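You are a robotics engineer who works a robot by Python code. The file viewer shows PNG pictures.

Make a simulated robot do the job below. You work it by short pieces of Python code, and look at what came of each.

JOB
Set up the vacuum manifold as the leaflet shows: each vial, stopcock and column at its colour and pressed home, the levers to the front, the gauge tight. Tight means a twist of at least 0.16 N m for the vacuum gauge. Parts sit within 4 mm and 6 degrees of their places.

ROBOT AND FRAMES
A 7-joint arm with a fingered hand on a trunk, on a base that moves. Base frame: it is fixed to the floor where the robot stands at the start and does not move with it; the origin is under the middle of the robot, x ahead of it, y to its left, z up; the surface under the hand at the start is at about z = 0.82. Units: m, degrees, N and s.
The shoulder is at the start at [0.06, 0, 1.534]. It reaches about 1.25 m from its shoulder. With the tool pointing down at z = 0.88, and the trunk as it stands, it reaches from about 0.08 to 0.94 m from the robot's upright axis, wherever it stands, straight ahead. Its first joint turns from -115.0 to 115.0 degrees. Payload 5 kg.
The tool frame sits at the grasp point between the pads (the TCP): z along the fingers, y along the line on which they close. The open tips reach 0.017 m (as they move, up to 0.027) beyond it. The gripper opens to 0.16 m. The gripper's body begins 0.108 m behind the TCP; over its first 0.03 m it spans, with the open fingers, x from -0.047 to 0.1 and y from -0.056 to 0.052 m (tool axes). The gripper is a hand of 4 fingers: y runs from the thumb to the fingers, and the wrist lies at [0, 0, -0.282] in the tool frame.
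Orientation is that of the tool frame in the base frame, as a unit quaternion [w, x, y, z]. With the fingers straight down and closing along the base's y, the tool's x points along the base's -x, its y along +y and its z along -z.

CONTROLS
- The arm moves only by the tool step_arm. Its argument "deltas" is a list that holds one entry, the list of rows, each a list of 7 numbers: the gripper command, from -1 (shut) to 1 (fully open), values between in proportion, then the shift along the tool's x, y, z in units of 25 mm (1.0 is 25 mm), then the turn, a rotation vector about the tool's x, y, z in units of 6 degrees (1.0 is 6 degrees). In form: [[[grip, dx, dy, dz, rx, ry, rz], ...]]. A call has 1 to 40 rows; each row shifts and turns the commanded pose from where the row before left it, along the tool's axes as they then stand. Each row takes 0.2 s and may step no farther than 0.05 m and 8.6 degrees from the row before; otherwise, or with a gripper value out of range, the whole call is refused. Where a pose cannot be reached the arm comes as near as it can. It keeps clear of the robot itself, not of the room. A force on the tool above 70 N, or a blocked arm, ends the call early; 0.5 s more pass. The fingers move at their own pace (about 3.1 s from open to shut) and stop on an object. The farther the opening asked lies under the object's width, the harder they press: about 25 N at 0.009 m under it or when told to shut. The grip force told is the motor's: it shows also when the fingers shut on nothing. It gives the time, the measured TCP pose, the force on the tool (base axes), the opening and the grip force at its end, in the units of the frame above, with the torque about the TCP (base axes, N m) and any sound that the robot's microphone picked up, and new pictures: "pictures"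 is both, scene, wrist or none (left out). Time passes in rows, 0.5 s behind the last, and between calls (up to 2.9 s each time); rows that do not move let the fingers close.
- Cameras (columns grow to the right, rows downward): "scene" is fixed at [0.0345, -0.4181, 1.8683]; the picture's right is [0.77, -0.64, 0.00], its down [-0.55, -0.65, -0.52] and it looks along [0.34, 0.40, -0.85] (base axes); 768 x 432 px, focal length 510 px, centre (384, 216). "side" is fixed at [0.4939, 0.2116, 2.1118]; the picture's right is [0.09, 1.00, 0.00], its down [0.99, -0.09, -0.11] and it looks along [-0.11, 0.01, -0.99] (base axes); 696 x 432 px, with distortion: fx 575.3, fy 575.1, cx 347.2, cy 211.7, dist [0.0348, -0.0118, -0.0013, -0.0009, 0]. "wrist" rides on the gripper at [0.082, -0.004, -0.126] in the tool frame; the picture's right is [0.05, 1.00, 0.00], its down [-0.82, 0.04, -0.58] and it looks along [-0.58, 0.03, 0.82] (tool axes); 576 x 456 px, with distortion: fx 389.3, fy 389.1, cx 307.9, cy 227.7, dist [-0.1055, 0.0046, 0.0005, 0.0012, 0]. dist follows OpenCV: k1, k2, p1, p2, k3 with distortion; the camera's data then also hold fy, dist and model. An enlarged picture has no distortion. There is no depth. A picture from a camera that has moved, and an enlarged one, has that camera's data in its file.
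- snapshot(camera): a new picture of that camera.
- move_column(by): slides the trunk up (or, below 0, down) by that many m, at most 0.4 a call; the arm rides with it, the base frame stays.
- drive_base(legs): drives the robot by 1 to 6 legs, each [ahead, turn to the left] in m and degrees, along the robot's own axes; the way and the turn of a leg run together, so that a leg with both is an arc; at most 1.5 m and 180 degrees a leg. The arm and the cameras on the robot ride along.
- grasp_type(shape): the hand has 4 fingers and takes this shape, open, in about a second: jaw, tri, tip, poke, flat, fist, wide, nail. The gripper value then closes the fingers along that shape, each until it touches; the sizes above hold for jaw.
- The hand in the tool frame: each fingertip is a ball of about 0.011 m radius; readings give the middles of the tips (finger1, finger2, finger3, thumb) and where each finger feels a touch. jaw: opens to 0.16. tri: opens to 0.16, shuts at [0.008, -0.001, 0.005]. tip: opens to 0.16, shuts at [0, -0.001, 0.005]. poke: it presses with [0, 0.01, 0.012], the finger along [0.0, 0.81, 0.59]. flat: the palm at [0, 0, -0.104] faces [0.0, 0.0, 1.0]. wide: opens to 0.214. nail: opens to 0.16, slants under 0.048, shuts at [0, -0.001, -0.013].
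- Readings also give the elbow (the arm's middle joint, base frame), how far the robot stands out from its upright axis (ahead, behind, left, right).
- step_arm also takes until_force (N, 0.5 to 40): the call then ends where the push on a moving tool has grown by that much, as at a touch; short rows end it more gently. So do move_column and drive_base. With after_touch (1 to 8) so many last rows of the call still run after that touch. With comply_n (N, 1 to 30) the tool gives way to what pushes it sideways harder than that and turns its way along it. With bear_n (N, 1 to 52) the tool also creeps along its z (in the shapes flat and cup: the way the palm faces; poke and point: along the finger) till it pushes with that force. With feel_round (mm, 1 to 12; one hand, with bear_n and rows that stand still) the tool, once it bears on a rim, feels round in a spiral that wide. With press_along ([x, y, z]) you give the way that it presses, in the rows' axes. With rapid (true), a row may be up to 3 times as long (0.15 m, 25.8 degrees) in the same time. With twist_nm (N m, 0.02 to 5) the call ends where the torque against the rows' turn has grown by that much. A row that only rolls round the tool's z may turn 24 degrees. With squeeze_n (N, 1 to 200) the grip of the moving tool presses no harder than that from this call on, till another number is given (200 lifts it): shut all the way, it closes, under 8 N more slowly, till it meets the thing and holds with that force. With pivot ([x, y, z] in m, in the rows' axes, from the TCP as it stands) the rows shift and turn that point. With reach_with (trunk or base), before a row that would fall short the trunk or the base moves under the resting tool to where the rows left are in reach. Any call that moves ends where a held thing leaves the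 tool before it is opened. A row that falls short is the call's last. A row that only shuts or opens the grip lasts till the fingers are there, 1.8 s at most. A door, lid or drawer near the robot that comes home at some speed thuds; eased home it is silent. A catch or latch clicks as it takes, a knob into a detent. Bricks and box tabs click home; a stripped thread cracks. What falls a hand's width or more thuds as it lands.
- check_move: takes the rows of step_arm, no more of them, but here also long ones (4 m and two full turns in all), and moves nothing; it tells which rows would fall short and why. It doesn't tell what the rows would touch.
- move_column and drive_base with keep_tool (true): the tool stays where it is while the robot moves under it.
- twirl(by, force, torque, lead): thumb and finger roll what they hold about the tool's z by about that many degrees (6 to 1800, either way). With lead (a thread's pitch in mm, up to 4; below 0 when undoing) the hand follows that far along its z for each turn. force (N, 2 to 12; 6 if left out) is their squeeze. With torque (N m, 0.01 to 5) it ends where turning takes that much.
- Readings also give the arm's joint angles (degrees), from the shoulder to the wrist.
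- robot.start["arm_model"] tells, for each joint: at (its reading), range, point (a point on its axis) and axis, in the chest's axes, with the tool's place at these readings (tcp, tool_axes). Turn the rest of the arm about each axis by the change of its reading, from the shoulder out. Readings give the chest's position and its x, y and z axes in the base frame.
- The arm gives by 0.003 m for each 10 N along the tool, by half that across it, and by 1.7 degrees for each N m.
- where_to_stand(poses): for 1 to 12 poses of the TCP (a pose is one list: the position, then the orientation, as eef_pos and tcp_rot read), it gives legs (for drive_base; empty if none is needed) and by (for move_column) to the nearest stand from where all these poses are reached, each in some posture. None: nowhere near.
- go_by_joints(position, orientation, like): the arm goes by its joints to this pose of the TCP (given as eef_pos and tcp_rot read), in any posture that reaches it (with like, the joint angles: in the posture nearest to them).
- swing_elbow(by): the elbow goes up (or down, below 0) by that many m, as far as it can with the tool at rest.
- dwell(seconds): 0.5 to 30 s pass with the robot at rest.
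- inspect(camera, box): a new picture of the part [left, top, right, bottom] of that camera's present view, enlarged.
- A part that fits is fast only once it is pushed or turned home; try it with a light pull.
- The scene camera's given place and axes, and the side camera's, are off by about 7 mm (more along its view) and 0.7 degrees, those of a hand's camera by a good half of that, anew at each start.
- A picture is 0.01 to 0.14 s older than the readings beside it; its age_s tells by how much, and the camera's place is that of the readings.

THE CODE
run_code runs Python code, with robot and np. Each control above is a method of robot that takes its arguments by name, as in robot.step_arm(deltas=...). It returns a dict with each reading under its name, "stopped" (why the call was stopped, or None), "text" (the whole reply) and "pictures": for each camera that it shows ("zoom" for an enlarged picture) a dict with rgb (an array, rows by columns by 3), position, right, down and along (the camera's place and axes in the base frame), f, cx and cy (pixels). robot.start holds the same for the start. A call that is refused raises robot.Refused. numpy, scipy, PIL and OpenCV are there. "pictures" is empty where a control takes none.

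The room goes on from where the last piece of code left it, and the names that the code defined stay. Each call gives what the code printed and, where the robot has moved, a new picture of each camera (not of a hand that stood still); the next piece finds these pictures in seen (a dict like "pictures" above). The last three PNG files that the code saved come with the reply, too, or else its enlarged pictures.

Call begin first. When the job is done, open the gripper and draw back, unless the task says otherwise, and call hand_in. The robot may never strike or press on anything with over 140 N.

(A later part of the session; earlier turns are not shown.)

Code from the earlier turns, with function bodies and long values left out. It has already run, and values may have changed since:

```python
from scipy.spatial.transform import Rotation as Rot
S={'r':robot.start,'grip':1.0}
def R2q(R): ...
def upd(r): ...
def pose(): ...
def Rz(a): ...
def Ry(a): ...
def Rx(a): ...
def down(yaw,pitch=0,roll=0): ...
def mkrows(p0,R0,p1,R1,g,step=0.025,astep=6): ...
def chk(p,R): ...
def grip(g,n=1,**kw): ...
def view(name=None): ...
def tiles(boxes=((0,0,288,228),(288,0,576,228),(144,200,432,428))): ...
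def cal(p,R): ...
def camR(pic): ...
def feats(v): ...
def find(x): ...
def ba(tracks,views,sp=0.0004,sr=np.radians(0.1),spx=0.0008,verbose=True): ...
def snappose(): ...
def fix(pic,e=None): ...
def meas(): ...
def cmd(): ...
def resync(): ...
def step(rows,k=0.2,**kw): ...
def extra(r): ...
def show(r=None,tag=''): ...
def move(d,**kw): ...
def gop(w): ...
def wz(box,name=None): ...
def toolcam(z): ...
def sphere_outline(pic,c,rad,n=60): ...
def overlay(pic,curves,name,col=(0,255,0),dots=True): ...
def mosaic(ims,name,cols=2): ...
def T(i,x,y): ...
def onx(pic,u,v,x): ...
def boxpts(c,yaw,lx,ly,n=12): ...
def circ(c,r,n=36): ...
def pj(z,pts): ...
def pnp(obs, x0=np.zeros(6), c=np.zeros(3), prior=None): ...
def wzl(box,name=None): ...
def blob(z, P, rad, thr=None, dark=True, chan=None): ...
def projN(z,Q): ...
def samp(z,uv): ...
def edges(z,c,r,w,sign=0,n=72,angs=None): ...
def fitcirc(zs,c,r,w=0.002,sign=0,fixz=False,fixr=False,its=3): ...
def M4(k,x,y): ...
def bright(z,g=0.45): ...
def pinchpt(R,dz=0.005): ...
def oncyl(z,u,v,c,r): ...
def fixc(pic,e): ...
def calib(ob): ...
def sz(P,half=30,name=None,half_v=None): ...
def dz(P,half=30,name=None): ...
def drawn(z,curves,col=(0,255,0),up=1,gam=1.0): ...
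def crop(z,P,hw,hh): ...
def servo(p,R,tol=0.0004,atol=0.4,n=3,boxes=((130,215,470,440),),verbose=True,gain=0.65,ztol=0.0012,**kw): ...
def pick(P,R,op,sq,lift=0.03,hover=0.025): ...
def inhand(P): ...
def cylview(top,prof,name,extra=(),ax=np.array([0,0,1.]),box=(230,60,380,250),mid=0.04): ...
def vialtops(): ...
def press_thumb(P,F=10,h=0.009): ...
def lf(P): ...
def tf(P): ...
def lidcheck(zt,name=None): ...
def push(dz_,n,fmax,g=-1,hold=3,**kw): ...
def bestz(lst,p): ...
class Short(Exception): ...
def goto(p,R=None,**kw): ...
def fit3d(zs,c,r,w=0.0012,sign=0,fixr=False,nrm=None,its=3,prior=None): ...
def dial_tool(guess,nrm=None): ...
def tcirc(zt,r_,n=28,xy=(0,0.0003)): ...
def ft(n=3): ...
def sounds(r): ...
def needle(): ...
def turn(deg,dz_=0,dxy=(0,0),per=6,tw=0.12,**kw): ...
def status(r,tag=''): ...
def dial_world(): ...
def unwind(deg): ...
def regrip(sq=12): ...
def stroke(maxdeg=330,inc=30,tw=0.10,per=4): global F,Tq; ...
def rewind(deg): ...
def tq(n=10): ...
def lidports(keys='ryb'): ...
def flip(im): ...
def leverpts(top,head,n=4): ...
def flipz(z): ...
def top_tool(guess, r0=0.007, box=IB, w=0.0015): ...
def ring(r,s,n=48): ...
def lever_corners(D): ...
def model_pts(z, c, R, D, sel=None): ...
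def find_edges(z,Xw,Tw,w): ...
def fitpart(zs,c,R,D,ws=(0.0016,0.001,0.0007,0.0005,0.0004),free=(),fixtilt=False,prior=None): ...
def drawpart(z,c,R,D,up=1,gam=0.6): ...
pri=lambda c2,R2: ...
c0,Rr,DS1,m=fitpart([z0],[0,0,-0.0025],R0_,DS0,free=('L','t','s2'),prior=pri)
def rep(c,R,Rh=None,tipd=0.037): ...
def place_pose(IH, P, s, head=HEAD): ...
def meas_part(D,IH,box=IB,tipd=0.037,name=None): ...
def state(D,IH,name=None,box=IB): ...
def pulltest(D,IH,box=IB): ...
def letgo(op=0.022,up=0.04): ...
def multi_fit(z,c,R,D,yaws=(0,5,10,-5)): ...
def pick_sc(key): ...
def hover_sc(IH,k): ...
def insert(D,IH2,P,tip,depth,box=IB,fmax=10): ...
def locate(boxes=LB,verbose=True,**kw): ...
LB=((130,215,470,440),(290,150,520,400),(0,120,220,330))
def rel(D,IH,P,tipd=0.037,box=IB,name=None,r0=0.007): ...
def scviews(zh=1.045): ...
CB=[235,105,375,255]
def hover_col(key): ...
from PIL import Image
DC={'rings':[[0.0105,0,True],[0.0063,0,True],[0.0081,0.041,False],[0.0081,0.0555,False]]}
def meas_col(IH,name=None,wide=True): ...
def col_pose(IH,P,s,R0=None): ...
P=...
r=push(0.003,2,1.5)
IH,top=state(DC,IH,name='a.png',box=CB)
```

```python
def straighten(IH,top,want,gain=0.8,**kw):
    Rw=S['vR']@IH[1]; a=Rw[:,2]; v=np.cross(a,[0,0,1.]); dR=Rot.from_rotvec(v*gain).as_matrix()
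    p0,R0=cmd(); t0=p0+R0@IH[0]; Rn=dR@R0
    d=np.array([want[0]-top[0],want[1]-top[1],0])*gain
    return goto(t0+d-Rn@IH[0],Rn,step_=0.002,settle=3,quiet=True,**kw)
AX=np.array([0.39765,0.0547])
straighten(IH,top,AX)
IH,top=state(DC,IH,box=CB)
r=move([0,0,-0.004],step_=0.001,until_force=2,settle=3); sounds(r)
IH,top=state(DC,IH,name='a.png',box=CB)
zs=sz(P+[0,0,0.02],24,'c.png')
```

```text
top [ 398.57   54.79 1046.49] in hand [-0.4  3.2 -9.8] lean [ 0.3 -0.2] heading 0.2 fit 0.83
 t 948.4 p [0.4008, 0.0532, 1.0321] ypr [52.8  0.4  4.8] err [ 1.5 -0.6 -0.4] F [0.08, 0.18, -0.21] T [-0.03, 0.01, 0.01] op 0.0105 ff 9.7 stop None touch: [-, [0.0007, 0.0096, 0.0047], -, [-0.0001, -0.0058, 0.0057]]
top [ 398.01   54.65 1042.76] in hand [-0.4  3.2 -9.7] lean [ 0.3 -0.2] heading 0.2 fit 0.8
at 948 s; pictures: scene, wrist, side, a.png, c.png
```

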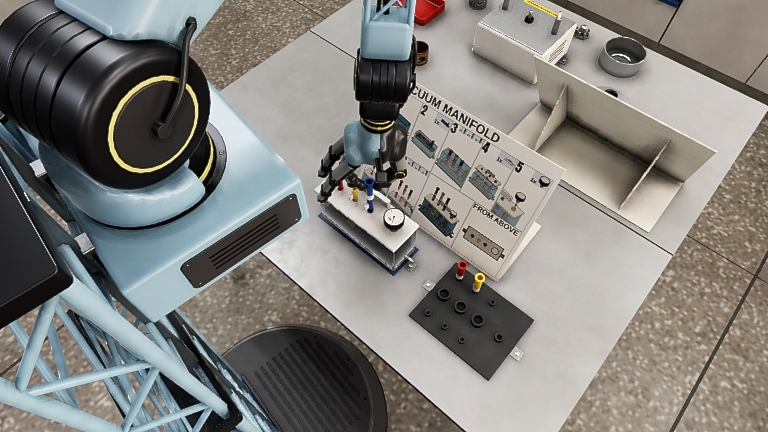

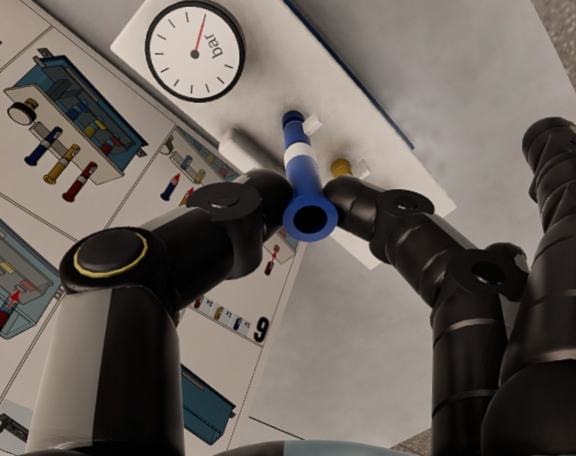

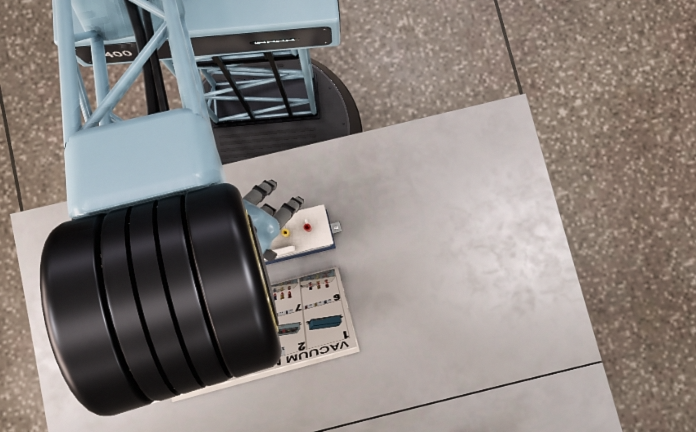

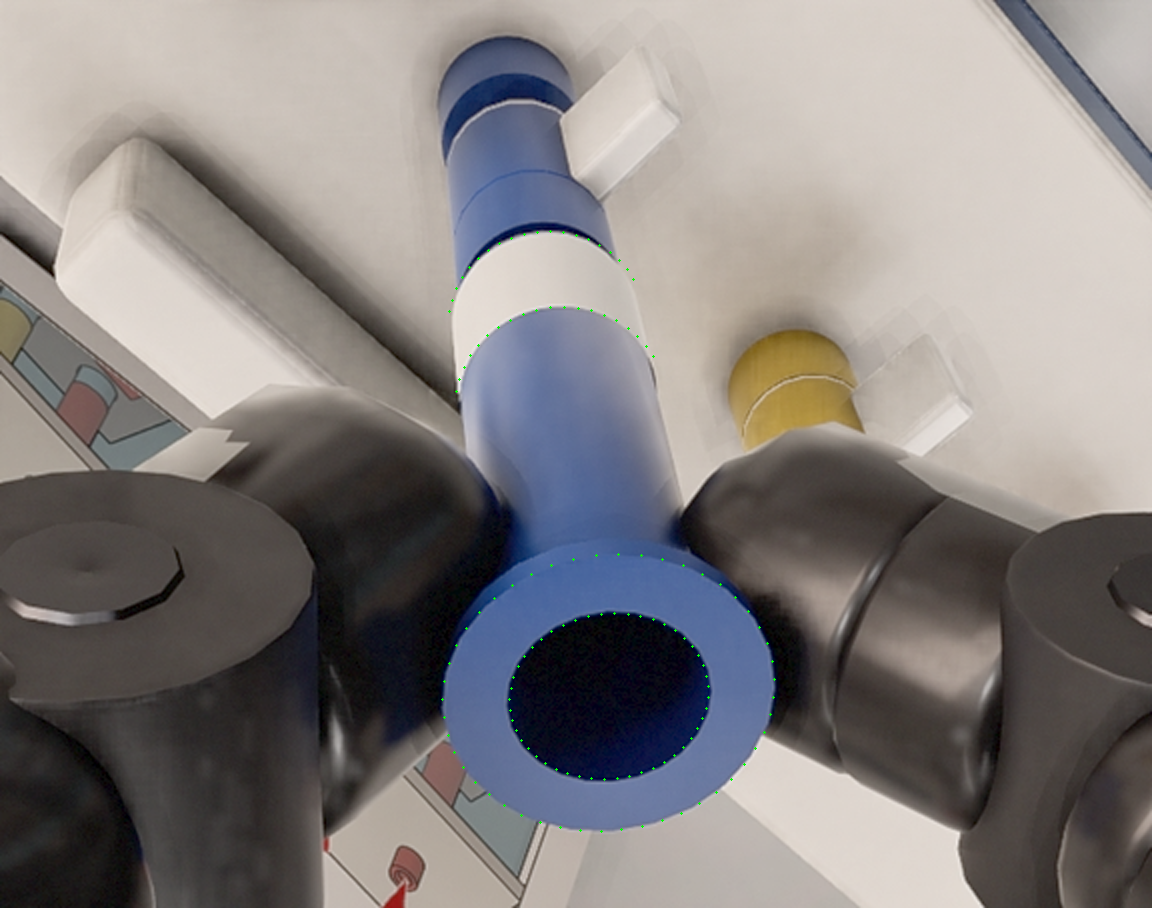

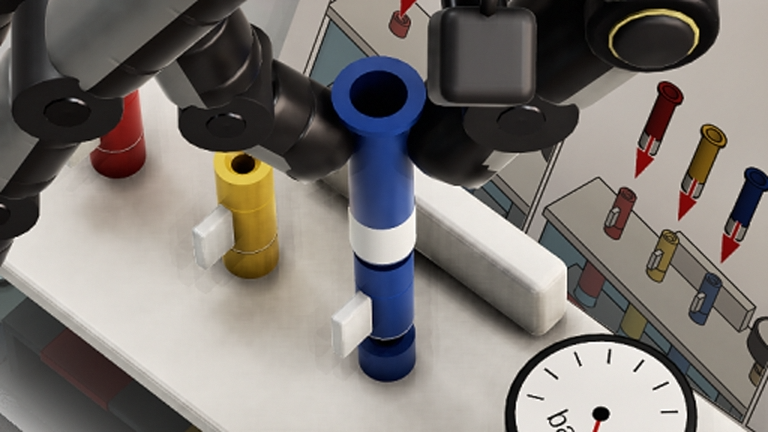

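```python
r=move([0,0,-0.0055],step_=0.001,until_force=2,settle=3); sounds(r)
IH,top=state(DC,IH,box=CB)
r=push(-0.0008,14,6,squeeze_n=7)
IH,top=state(DC,IH,name='a.png',box=CB)
zs=sz(P+[0,0,0.02],24,'c.png')
```

```text
t 950.4 p [0.4005, 0.0532, 1.027] ypr [52.8  0.4  4.8] err [ 0.9 -0.5  0.1] F [0.09, 0.09, 0.11] T [0.0, 0.0, 0.0] op 0.0105 ff 10.2 stop None touch: [-, [-0.0002, 0.0089, 0.005], -, [0.0004, -0.0058, 0.0047]]
top [ 398.49   55.19 1038.21] in hand [-0.5  3.2 -9.7] lean [ 0.5 -0.1] heading 0.2 fit 0.78
  cmd z 1.0261 z 1.0259 F [0.08, -0.14, -0.52] T [0.01, -0.01, 0.0]  
  cmd z 1.0253 z 1.0257 F [0.05, 0.31, -0.35] T [0.01, -0.01, -0.04]  
  cmd z 1.0245 z 1.0257 F [-0.28, -0.25, -0.49] T [-0.01, 0.03, -0.03]  
  cmd z 1.0237 z 1.0233 F [-0.02, -0.3, 0.09] T [-0.01, 0.01, -0.02]  
  cmd z 1.0229 z 1.0227 F [-0.22, 0.21, 2.06] T [-0.03, 0.02, -0.02]  
  cmd z 1.0221 z 1.0225 F [0.15, -0.24, 3.07] T [-0.01, 0.05, 0.0]  
  cmd z 1.0213 z 1.0233 F [-0.31, -0.04, 5.33] T [0.02, 0.03, 0.03]  
  cmd z 1.0205 z 1.0233 F [-0.13, 0.42, 5.32] T [0.01, 0.0, 0.03]  
  cmd z 1.0197 z 1.0228 F [-0.14, -0.12, 8.14] T [0.03, 0.01, 0.01]  
top [ 397.45   52.36 1037.35] in hand [  2.1   3.2 -14.4] lean [-0.5 -1.7] heading 0.2 fit 1.04
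at 959 s; pictures: scene, wrist, side, a.png, c.png
```

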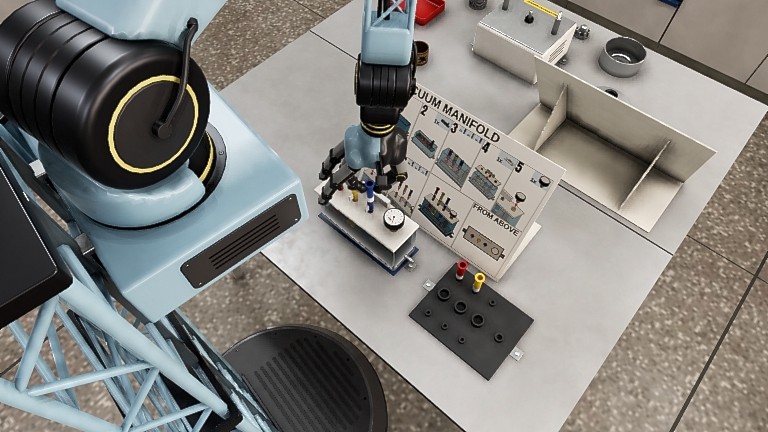

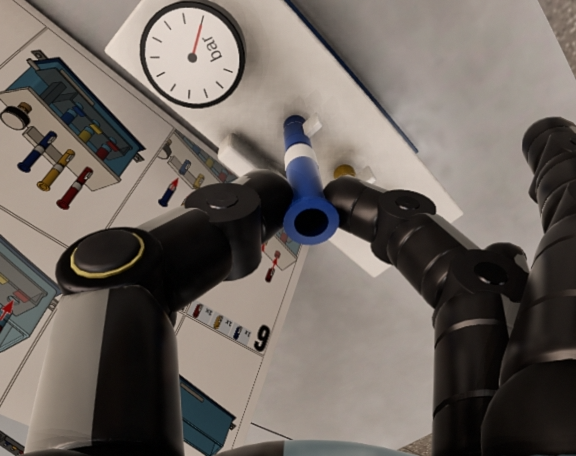

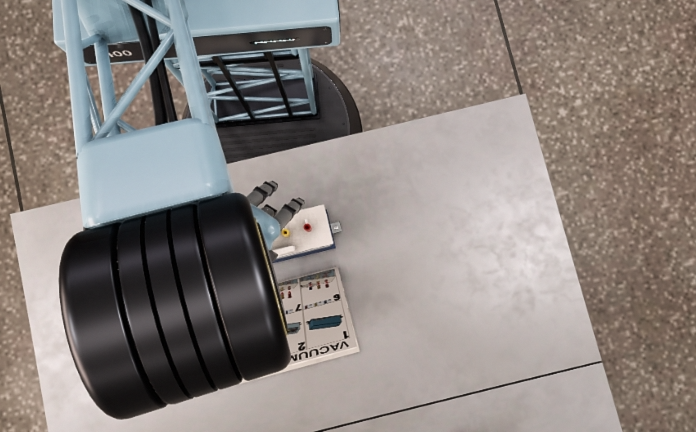

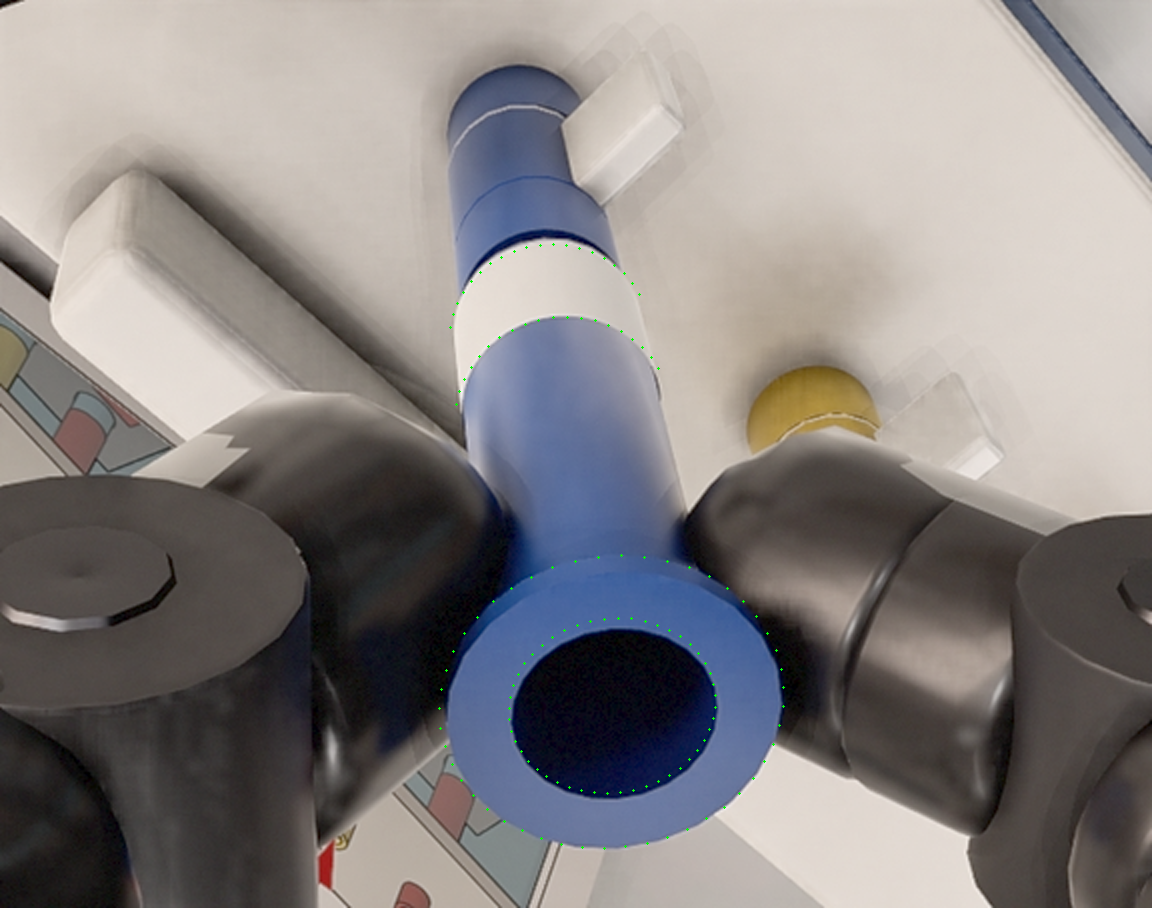

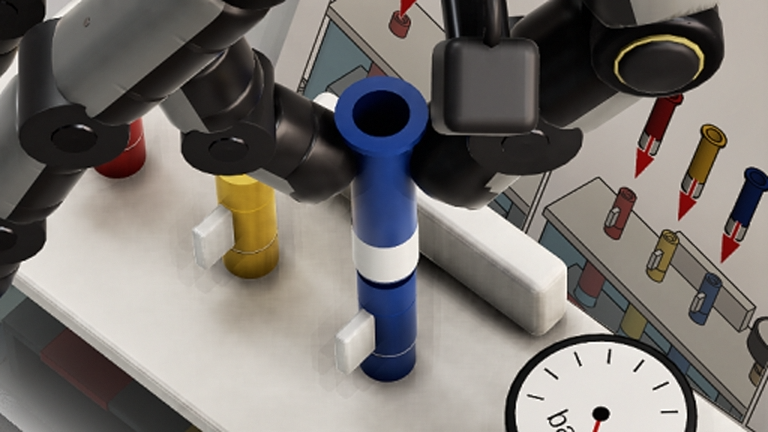

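```python
r=push(0.001,5,-2.5)
IH,m=meas_col(IH); IH,top=state(DC,IH,box=CB)
r=grip(-1,3,squeeze_n=3); sounds(r); show(r)
r=grip(gop(0.021),4); sounds(r); show(r)
IH,m=meas_col(IH); IH,top=state(DC,IH,name='a.png',box=CB)
zs=sz(P+[0,0,0.02],24,'c.png')
```

```text
cmd z 1.0207 z 1.0232 F [-0.28, 0.35, 4.81] T [-0.01, 0.01, 0.02]  
  cmd z 1.0217 z 1.0234 F [-0.67, 0.36, 4.96] T [0.02, -0.01, -0.01]  
  cmd z 1.0227 z 1.0231 F [-0.26, 0.03, 2.16] T [0.02, -0.03, -0.01]  
top [ 398.85   53.48 1034.69] in hand [ -0.4   2.4 -10.1] lean [ 0.5 -0.9] heading 0.2 fit 0.8
 t 962.4 p [0.3994, 0.0536, 1.023] ypr [52.8  0.4  4.8] err [-0.4 -0.   0.3] F [-0.17, -0.13, 2.02] T [0.02, -0.02, -0.02] op 0.0118 ff 2.6 stop None touch: [-, [-0.0001, 0.0094, 0.005], -, [0.0, -0.006, 0.0051]]
 t 964.2 p [0.3997, 0.0521, 1.0229] ypr [52.8  0.4  4.8] err [-0.1 -1.5  0.2] F [0.19, 0.31, 0.5] T [0.0, 0.0, -0.05] op 0.0206 ff 0.1 stop None 
top [ 398.09   54.73 1034.64] in hand [ -0.9   3.8 -10.6] lean [-0.  0.] heading 0.2 fit 0.83
at 964 s; pictures: scene, wrist, side, a.png, c.png
```

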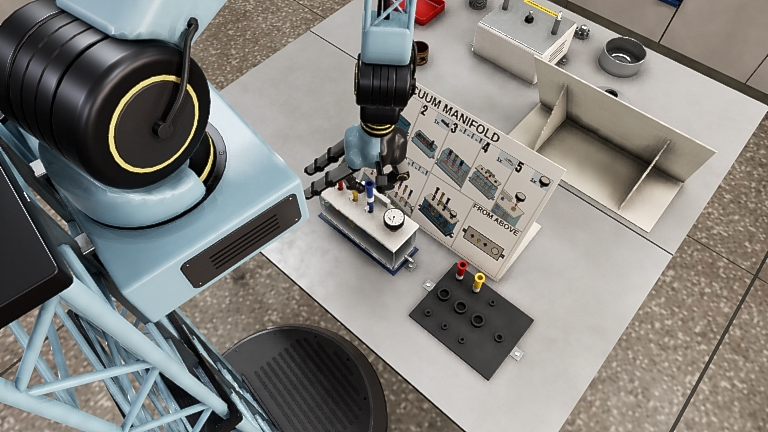

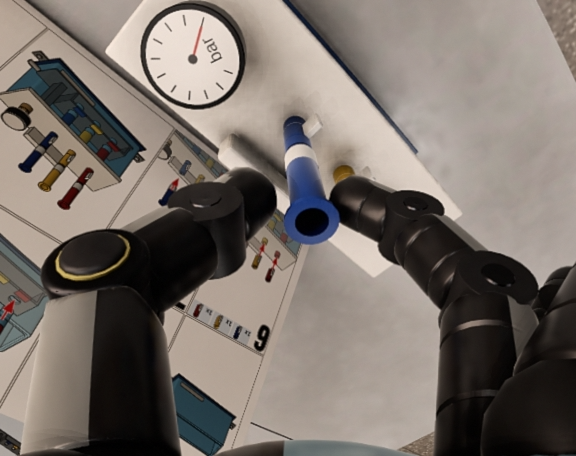

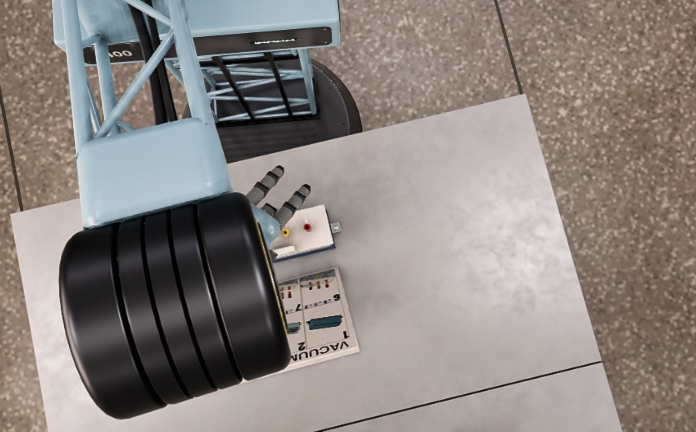

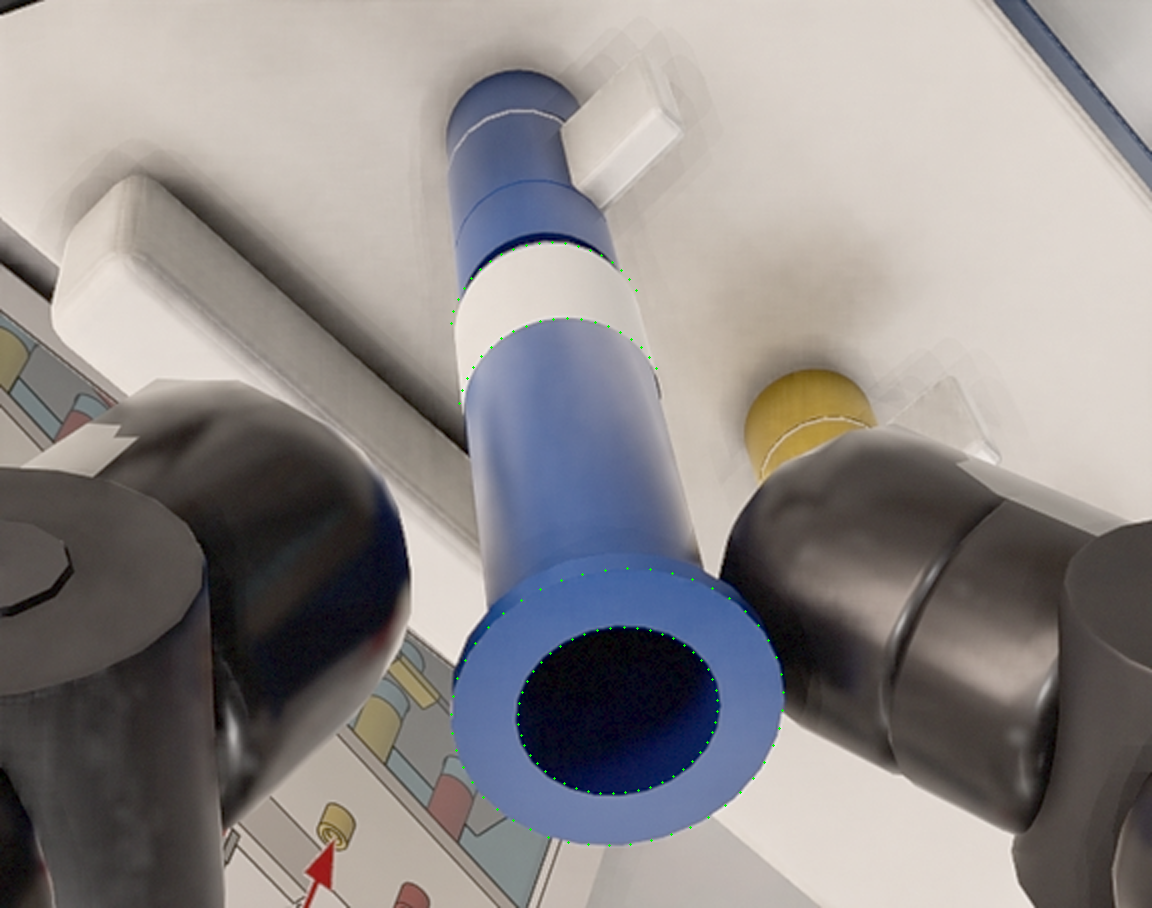

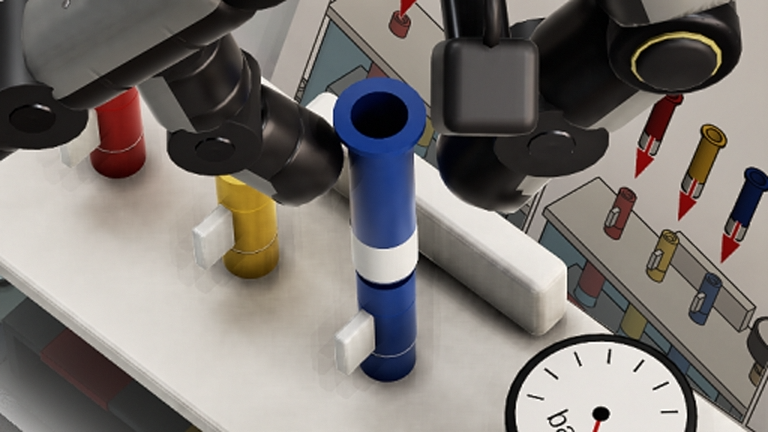

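```python
_upd=upd
SND=[]
def upd(r):
    s=sounds(r)
    if s: SND.append((r['time_s'],s)); print('   >>>',r['time_s'],s)
    return _upd(r)
print(DS1)
```

```text
{'rings': [[0.007, 0, True], [0.00428, 0, True], [0.007, 0.0119, False], [0.007, 0.0291, False]], 'L': np.float64(0.01675425384250378), 't': np.float64(0.0035970713469898508), 's1': np.float64(0.012726754563295094), 's2': np.float64(0.026814683876681646)}
at 964 s; pictures: none, as the robot has not moved
```

```python
Rs=down(50,0,-2)
pin=np.array([0.3977,0.0547,0.9703]); tg=pin-Rs@np.array([0,0.001,0.005])
grip(gop(0.030),2)
goto([tg[0],tg[1],1.015],Rs,step_=0.003,until_force=2,settle=2)
goto(tg+[0,0,0.012],Rs,step_=0.004,until_force=2,settle=2)
servo(tg+[0,0,0.012],Rs,boxes=LB,n=2)
zs=sz(P+[0,0,0.02],32,'c.png')
```

```text
t 966.2 p [0.399, 0.0532, 1.0147] ypr [50.1  0.   2.2] err [ 0.4 -0.7 -0.3] F [0.27, -0.19, -0.23] T [-0.01, 0.02, 0.02] op 0.0309 ff 0.1 stop None 
 t 968.2 p [0.3978, 0.0542, 0.9873] ypr [50.1  0.   2.2] err [-0.8  0.3  0. ] F [0.06, 0.28, -0.06] T [0.01, 0.02, 0.01] op 0.0309 ff 0.0 stop None 
  servo [ 0.29  0.52 -0.21] [-0.05  0.03  0.05]
  servo [ 0.29  0.47 -0.27] [-0.06  0.05  0.04]
  servo [-0.5  -0.58 -0.31] [ 0.01 -0.01  0.08]
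at 970 s; pictures: scene, wrist, side, c.png
```

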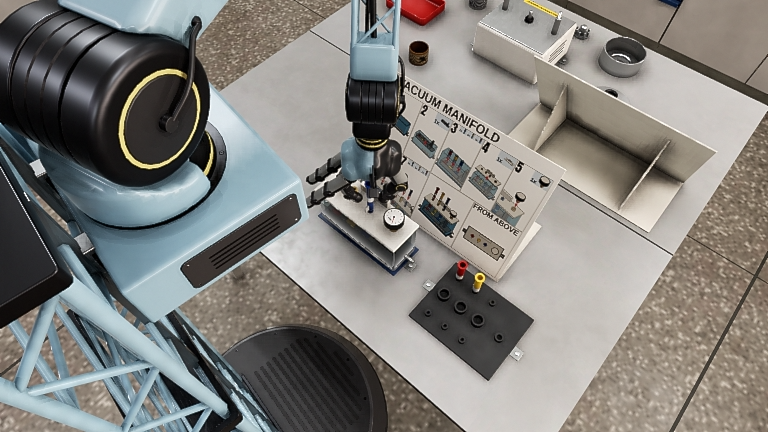

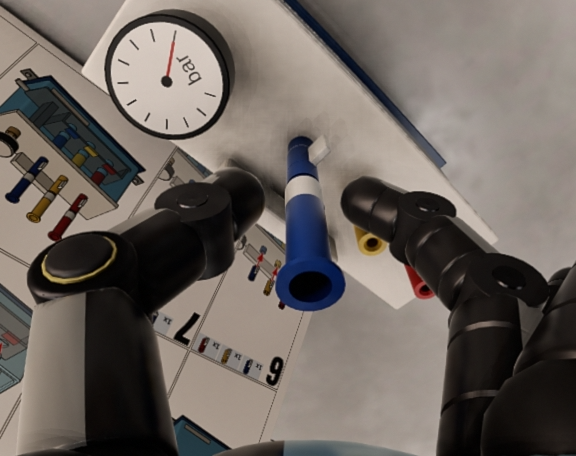

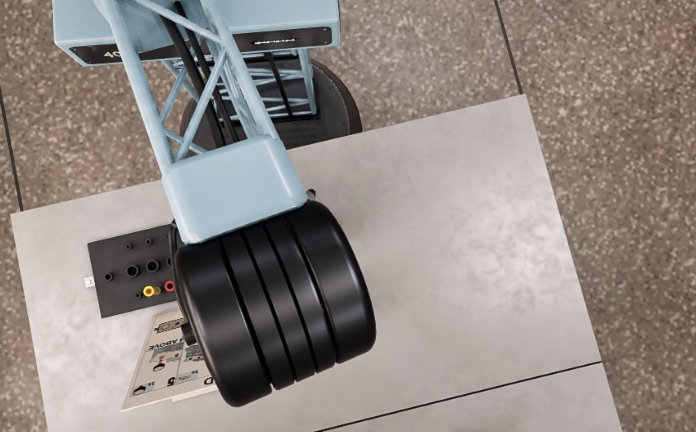

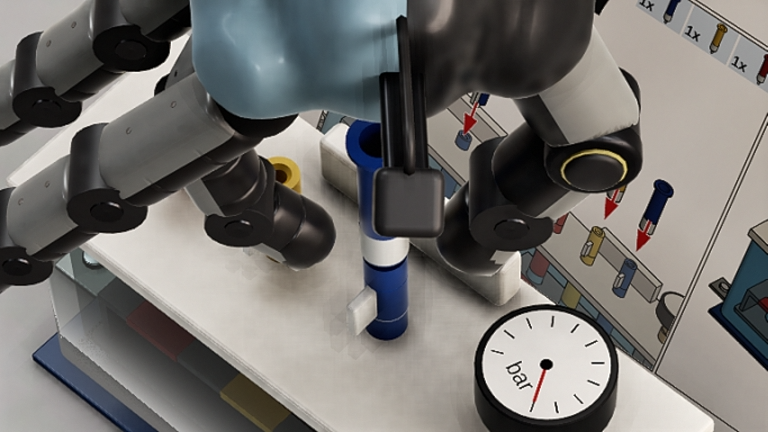

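```python
goto(tg,Rs,g=gop(0.025),step_=0.002,until_force=2,settle=3)
locate(boxes=LB)
z=wz(CB,'a.png')
r=grip(-1,10,squeeze_n=7); show(r)
r=grip(-1,4,squeeze_n=14); show(r)
r=push(-0.0008,8,8)
z=wz(CB,'b.png')
```

```text
t 971.8 p [0.4003, 0.0548, 0.974] ypr [50.1  0.   2.2] err [ 1.7  0.9 -1.3] F [0.31, 0.22, 0.0] T [-0.02, -0.02, 0.04] op 0.0232 ff 0.1 stop None 
locate n 57 inl 52 med 0.43 drot [-0.04  0.01 -0.06] tcp [0.399  0.0538 0.9751] vs cmd [ 0.  -0.3  0.1]
 t 974.8 p [0.4002, 0.0548, 0.974] ypr [50.1  0.   2.2] err [ 1.3  0.7 -1. ] F [-0.26, 0.08, 0.27] T [0.0, -0.01, 0.02] op 0.0087 ff 7.2 stop None touch: [-, [0.0016, 0.0068, 0.0055], -, [0.0002, -0.0073, 0.0038]]
 t 975.7 p [0.4003, 0.0548, 0.974] ypr [50.1  0.   2.2] err [ 1.4  0.7 -1. ] F [-0.01, 0.42, 0.19] T [0.01, -0.03, -0.03] op 0.0075 ff 14.3 stop None touch: [-, [0.0009, 0.0071, 0.0062], -, [-0.0001, -0.0056, 0.0048]]
   >>> 976.6 heard: snap
  cmd z 0.9742 z 0.9748 F [0.58, 1.44, 1.21] T [0.0, 0.02, -0.02]  heard: snap
  cmd z 0.9734 z 0.9746 F [0.64, 0.7, 2.88] T [0.03, 0.0, 0.0]  
  cmd z 0.9726 z 0.9729 F [1.62, 1.59, 5.57] T [0.02, 0.03, -0.03]  
  cmd z 0.9718 z 0.9728 F [0.77, 0.83, 6.4] T [-0.01, -0.01, -0.03]  
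  cmd z 0.971 z 0.9724 F [1.44, 1.79, 8.84] T [0.02, 0.01, -0.03]
at 980 s; pictures: scene, wrist, side, a.png, b.png
```

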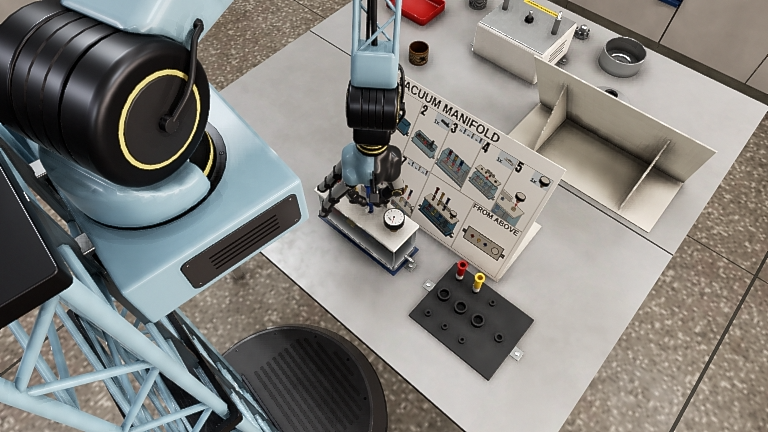

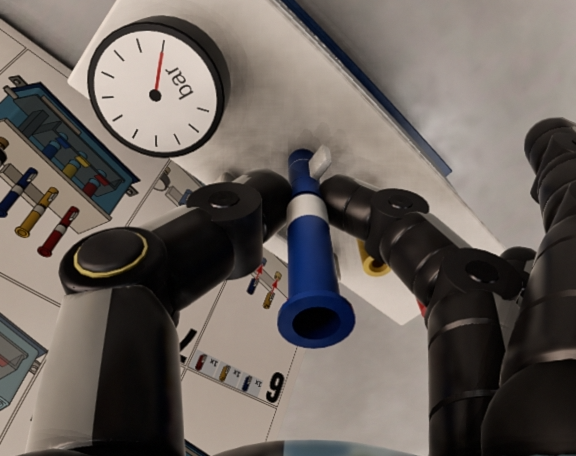

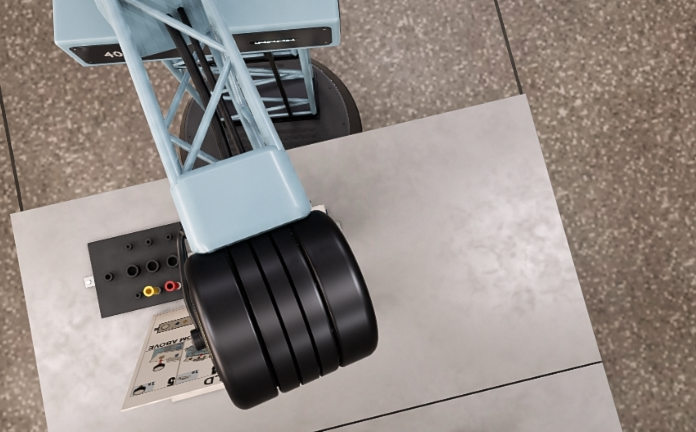

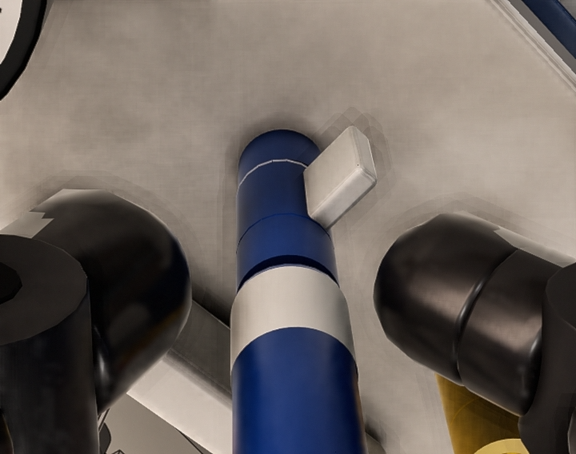

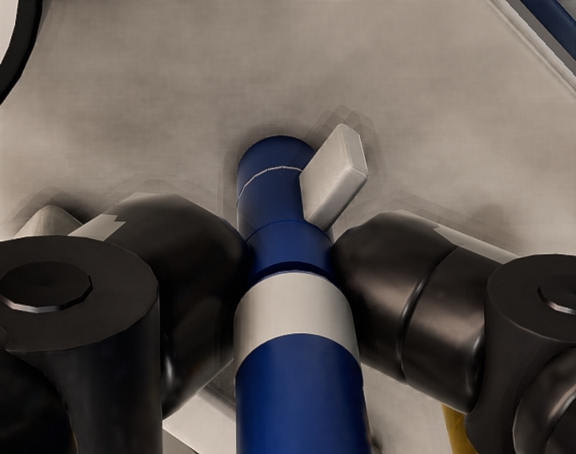

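```python
r=push(0.001,5,-3)
locate(boxes=LB)
z=wz([255,120,355,210])
DL=dict(DS1); DL['rings']=[[0.007,0.0119,False],[0.007,0.0291,False]]
def lever(z,P,heads=(188,194,200,206,182),name=None):
    best=None
    for h in heads:
        c,R,_,m=fitpart([z],P,Rz(h),DL,fixtilt=True,prior=lambda c2,R2:np.array([(c2[2]-P[2])/0.0001]))
        hd=np.degrees(np.arctan2(R[1,0],R[0,0]))%360
        print('  start',h,'->',round(hd,1),np.round(c*1000,2),round(m,2))
        if best is None or m<best[2]: best=(c,R,m,hd)
    if name: Image.fromarray(drawpart(z,best[0],best[1],DL,up=2)).save(name)
    return best
b=lever(z,P,name='a.png')
```

```text
cmd z 0.972 z 0.9726 F [0.98, 0.74, 7.36] T [-0.01, -0.01, -0.01]  
  cmd z 0.973 z 0.973 F [1.38, 1.78, 5.05] T [0.01, 0.03, 0.0]  
  cmd z 0.974 z 0.9734 F [1.6, 2.33, 1.67] T [0.03, -0.01, -0.02]  
locate n 44 inl 40 med 0.43 drot [-0.07  0.05 -0.05] tcp [0.3988 0.0536 0.974 ] vs cmd [-0.2 -0.5  0. ]
  start 188 -> 183.9 [398.13  53.73 975.22] 0.65
  start 194 -> 192.6 [398.07  53.72 975.24] 0.46
  start 200 -> 197.9 [398.05  53.71 975.27] 0.46
  start 206 -> 197.9 [398.05  53.71 975.27] 0.47
  start 182 -> 177.8 [398.09  53.73 975.22] 0.7
at 983 s; pictures: scene, wrist, side, a.png
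```

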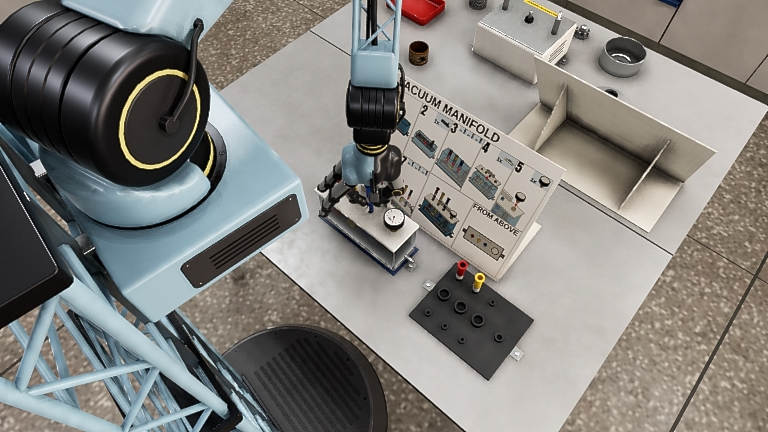

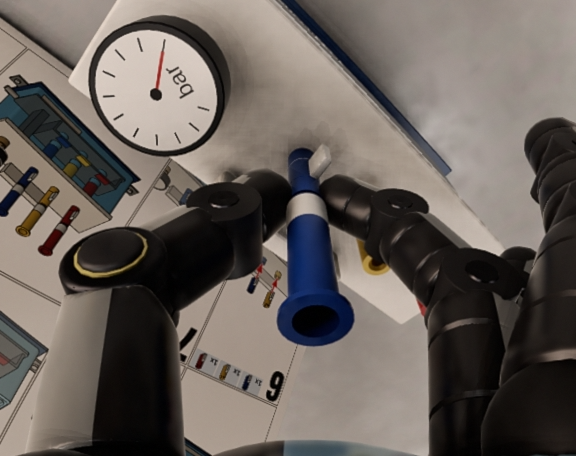

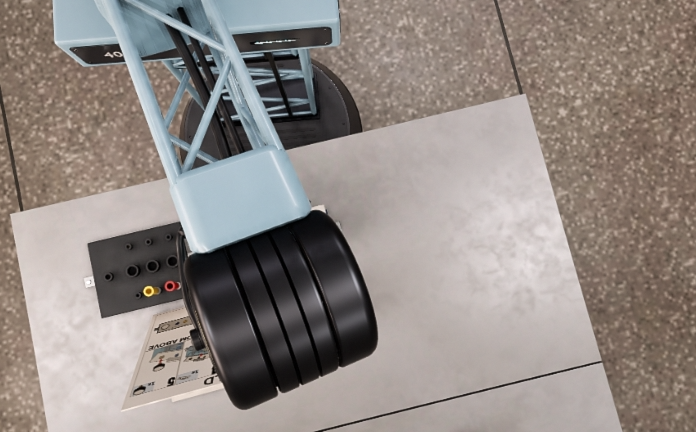

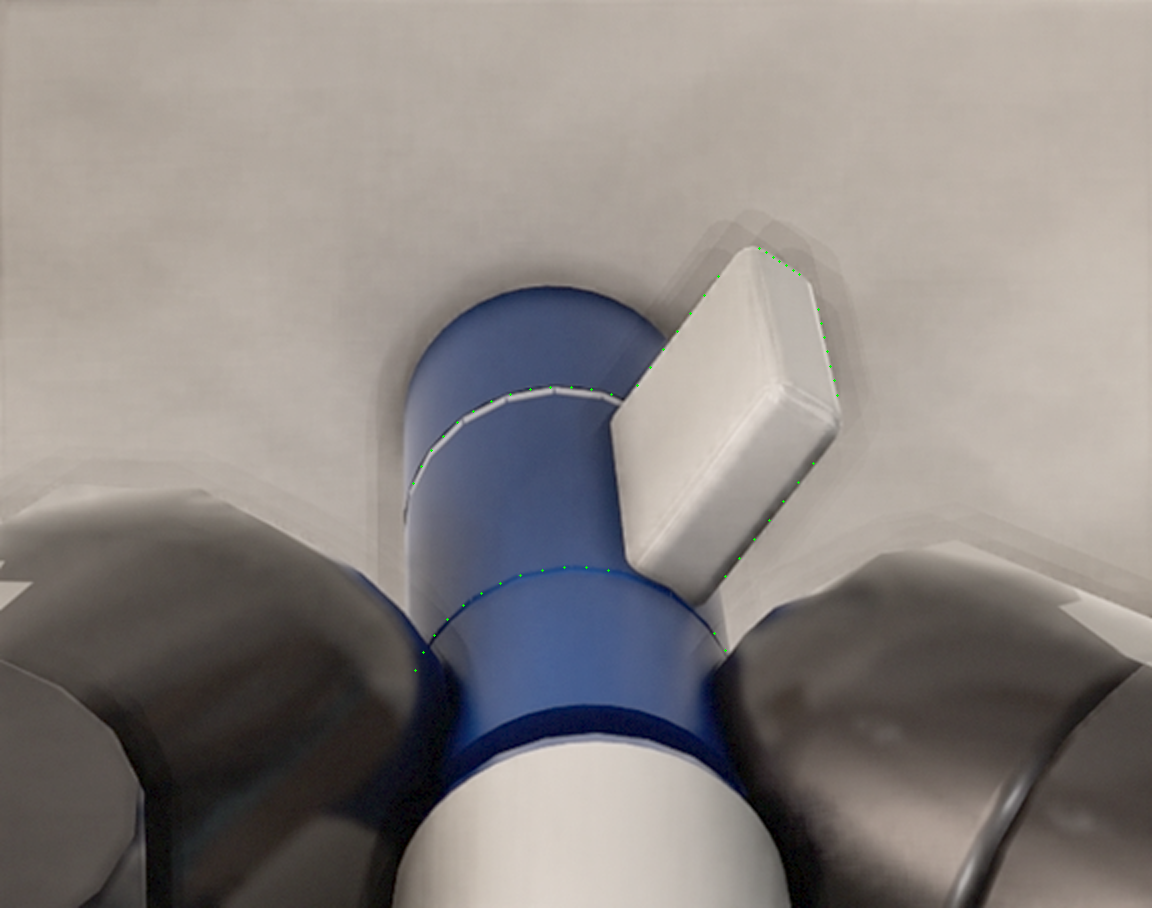

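```python
def twist(deg,axis,dxy=(0,0),dz=0,**kw):
    p0,R0=cmd(); a=np.array([axis[0],axis[1],p0[2]]); Q=Rz(deg)
    return goto(a+Q@(p0-a)+[dxy[0],dxy[1],dz],Q@R0,astep=1.0,step_=0.001,settle=3,**kw)
r=move([0.0004,0.0006,0],settle=3)
ax=S['cp']+S['cR']@np.array([0,0.0005,0.005])
hd=197.9
for i in range(2):
    r=twist(-2.5,ax)
    locate(boxes=LB,verbose=False); b=lever(wz([255,120,355,210]),np.array([0.398,0.0541,0.9753]),heads=(hd,hd-2.5),name='a.png'); hd=b[3]
```

```text
t 983.8 p [0.3983, 0.055, 0.9742] ypr [50.1  0.   2.2] err [-1.   0.3  0.2] F [0.99, 0.66, 1.01] T [-0.02, -0.01, -0.01] op 0.0074 ff 14.1 stop None touch: [-, [0.001, 0.0072, 0.0063], -, [0.0008, -0.0059, 0.0041]]
 t 985.1 p [0.3986, 0.0553, 0.9742] ypr [47.8  0.   2.2] err [-0.5  0.5  0.2] F [0.23, -0.86, 0.99] T [0.0, 0.04, 0.03] op 0.0073 ff 13.9 stop None touch: [-, [0.0006, 0.0068, 0.0061], -, [0.0004, -0.0065, 0.0038]]
  start 197.9 -> 197.8 [396.69  53.28 975.34] 0.47
  start 195.4 -> 197.8 [396.68  53.29 975.34] 0.47
 t 986.4 p [0.3987, 0.0554, 0.9743] ypr [45.2 -0.3  2.2] err [-0.3  0.6  0.2] F [-0.54, -1.08, 0.21] T [-0.02, 0.0, 0.03] op 0.0073 ff 14.0 stop None touch: [-, [0.0016, 0.0066, 0.0061], -, [-0.0012, -0.0055, 0.0037]]
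  start 197.8051192298525 -> 197.9 [398.25  54.31 975.34] 0.49
  start 195.3051192298525 -> 197.9 [398.26  54.32 975.34] 0.45
at 986 s; pictures: scene, wrist, side, a.png
```

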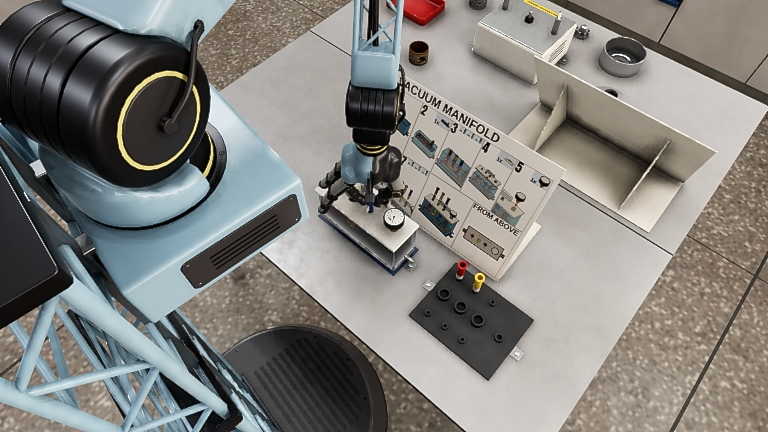

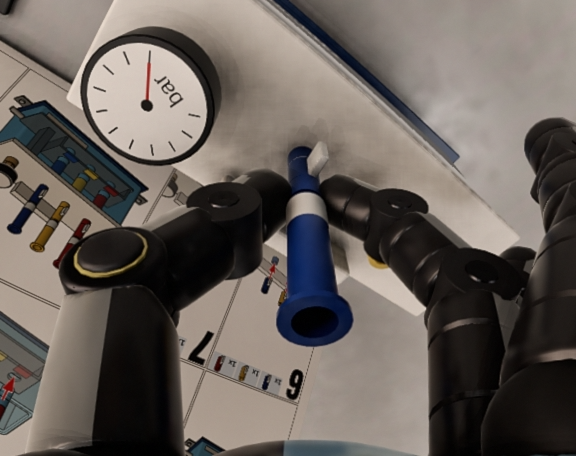

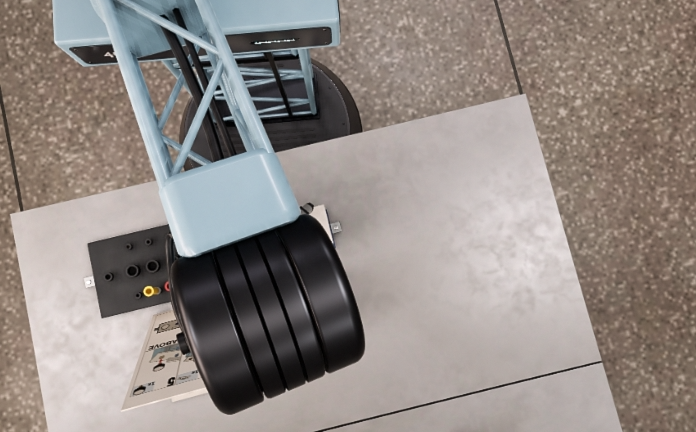

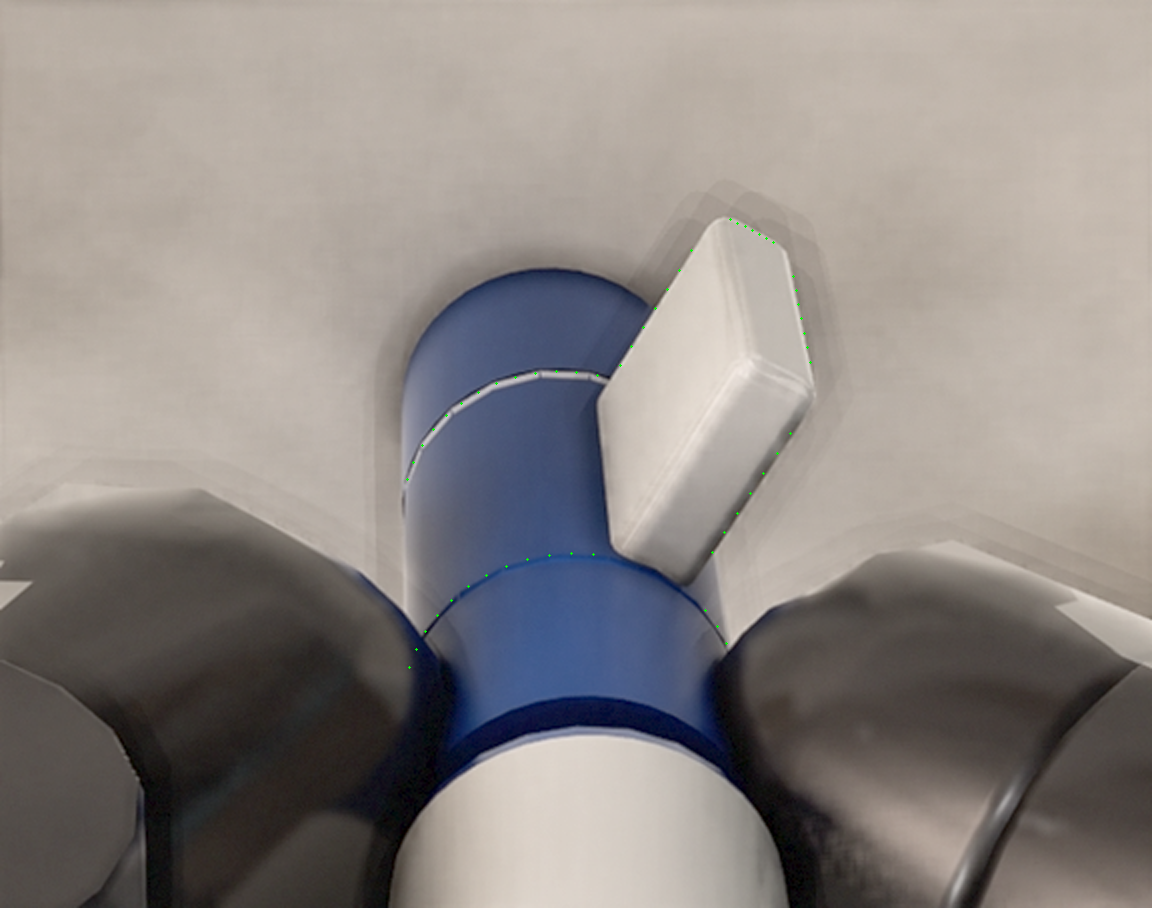

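```python
r=move([0,0,-0.0008],settle=4,squeeze_n=22)
for i in range(4):
    r=twist(-2.5,ax)
    locate(boxes=LB,verbose=False); b=lever(wz([255,120,355,210]),np.array([0.398,0.0541,0.9753]),heads=(hd,hd-2.5),name='a.png'); hd=b[3]
    if hd<195 or abs(r['wrist_torque'][2])>0.11 or sounds(r) or np.hypot(*r['mean force'][:2])>3: break
```

```text
t 987.5 p [0.3996, 0.0549, 0.9732] ypr [45.2 -0.3  2.2] err [ 0.7 -0.1 -0.1] F [-0.11, -0.95, 2.38] T [0.02, 0.06, 0.03] op 0.0079 ff 22.1 stop None touch: [-, [0.0007, 0.0075, 0.0052], -, [-0.0011, -0.0063, 0.0044]]
 t 988.9 p [0.3993, 0.055, 0.973] ypr [42.8 -0.3  2.3] err [ 0.2  0.1 -0.3] F [-0.72, 0.12, 3.11] T [0.04, 0.05, 0.0] op 0.0079 ff 21.7 stop None touch: [-, [0.0003, 0.0068, 0.006], -, [-0.0005, -0.006, 0.0031]]
  start 197.8928045975654 -> 197.7 [398.22  55.15 975.33] 0.43
  start 195.3928045975654 -> 197.7 [398.22  55.15 975.33] 0.42
 t 990.4 p [0.3996, 0.0549, 0.9729] ypr [40.3 -0.2  2.1] err [ 0.5 -0.  -0.3] F [-0.4, -0.42, 3.17] T [-0.03, 0.0, 0.05] op 0.0078 ff 22.2 stop None touch: [-, [0.0001, 0.0072, 0.0059], -, [0.0002, -0.0066, 0.0039]]
  start 197.72624401384843 -> 197.7 [398.81  54.64 975.36] 0.56
  start 195.22624401384843 -> 197.6 [398.81  54.65 975.36] 0.53
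   >>> 991.7 heard: pop
 t 991.7 p [0.3993, 0.055, 0.9733] ypr [37.8 -0.4  2.2] err [0.1 0.1 0.1] F [0.04, -0.72, 0.86] T [-0.05, -0.01, -0.02] op 0.0078 ff 10.1 stop None touch: [-, [0.0, 0.0069, 0.0063], -, [0.0004, -0.0061, 0.0039]] | heard: pop
  start 197.64252005878754 -> 194.4 [397.55  53.83 975.32] 0.46
  start 195.14252005878754 -> 194.4 [397.55  53.83 975.31] 0.46
at 992 s; pictures: scene, wrist, side, a.png
```

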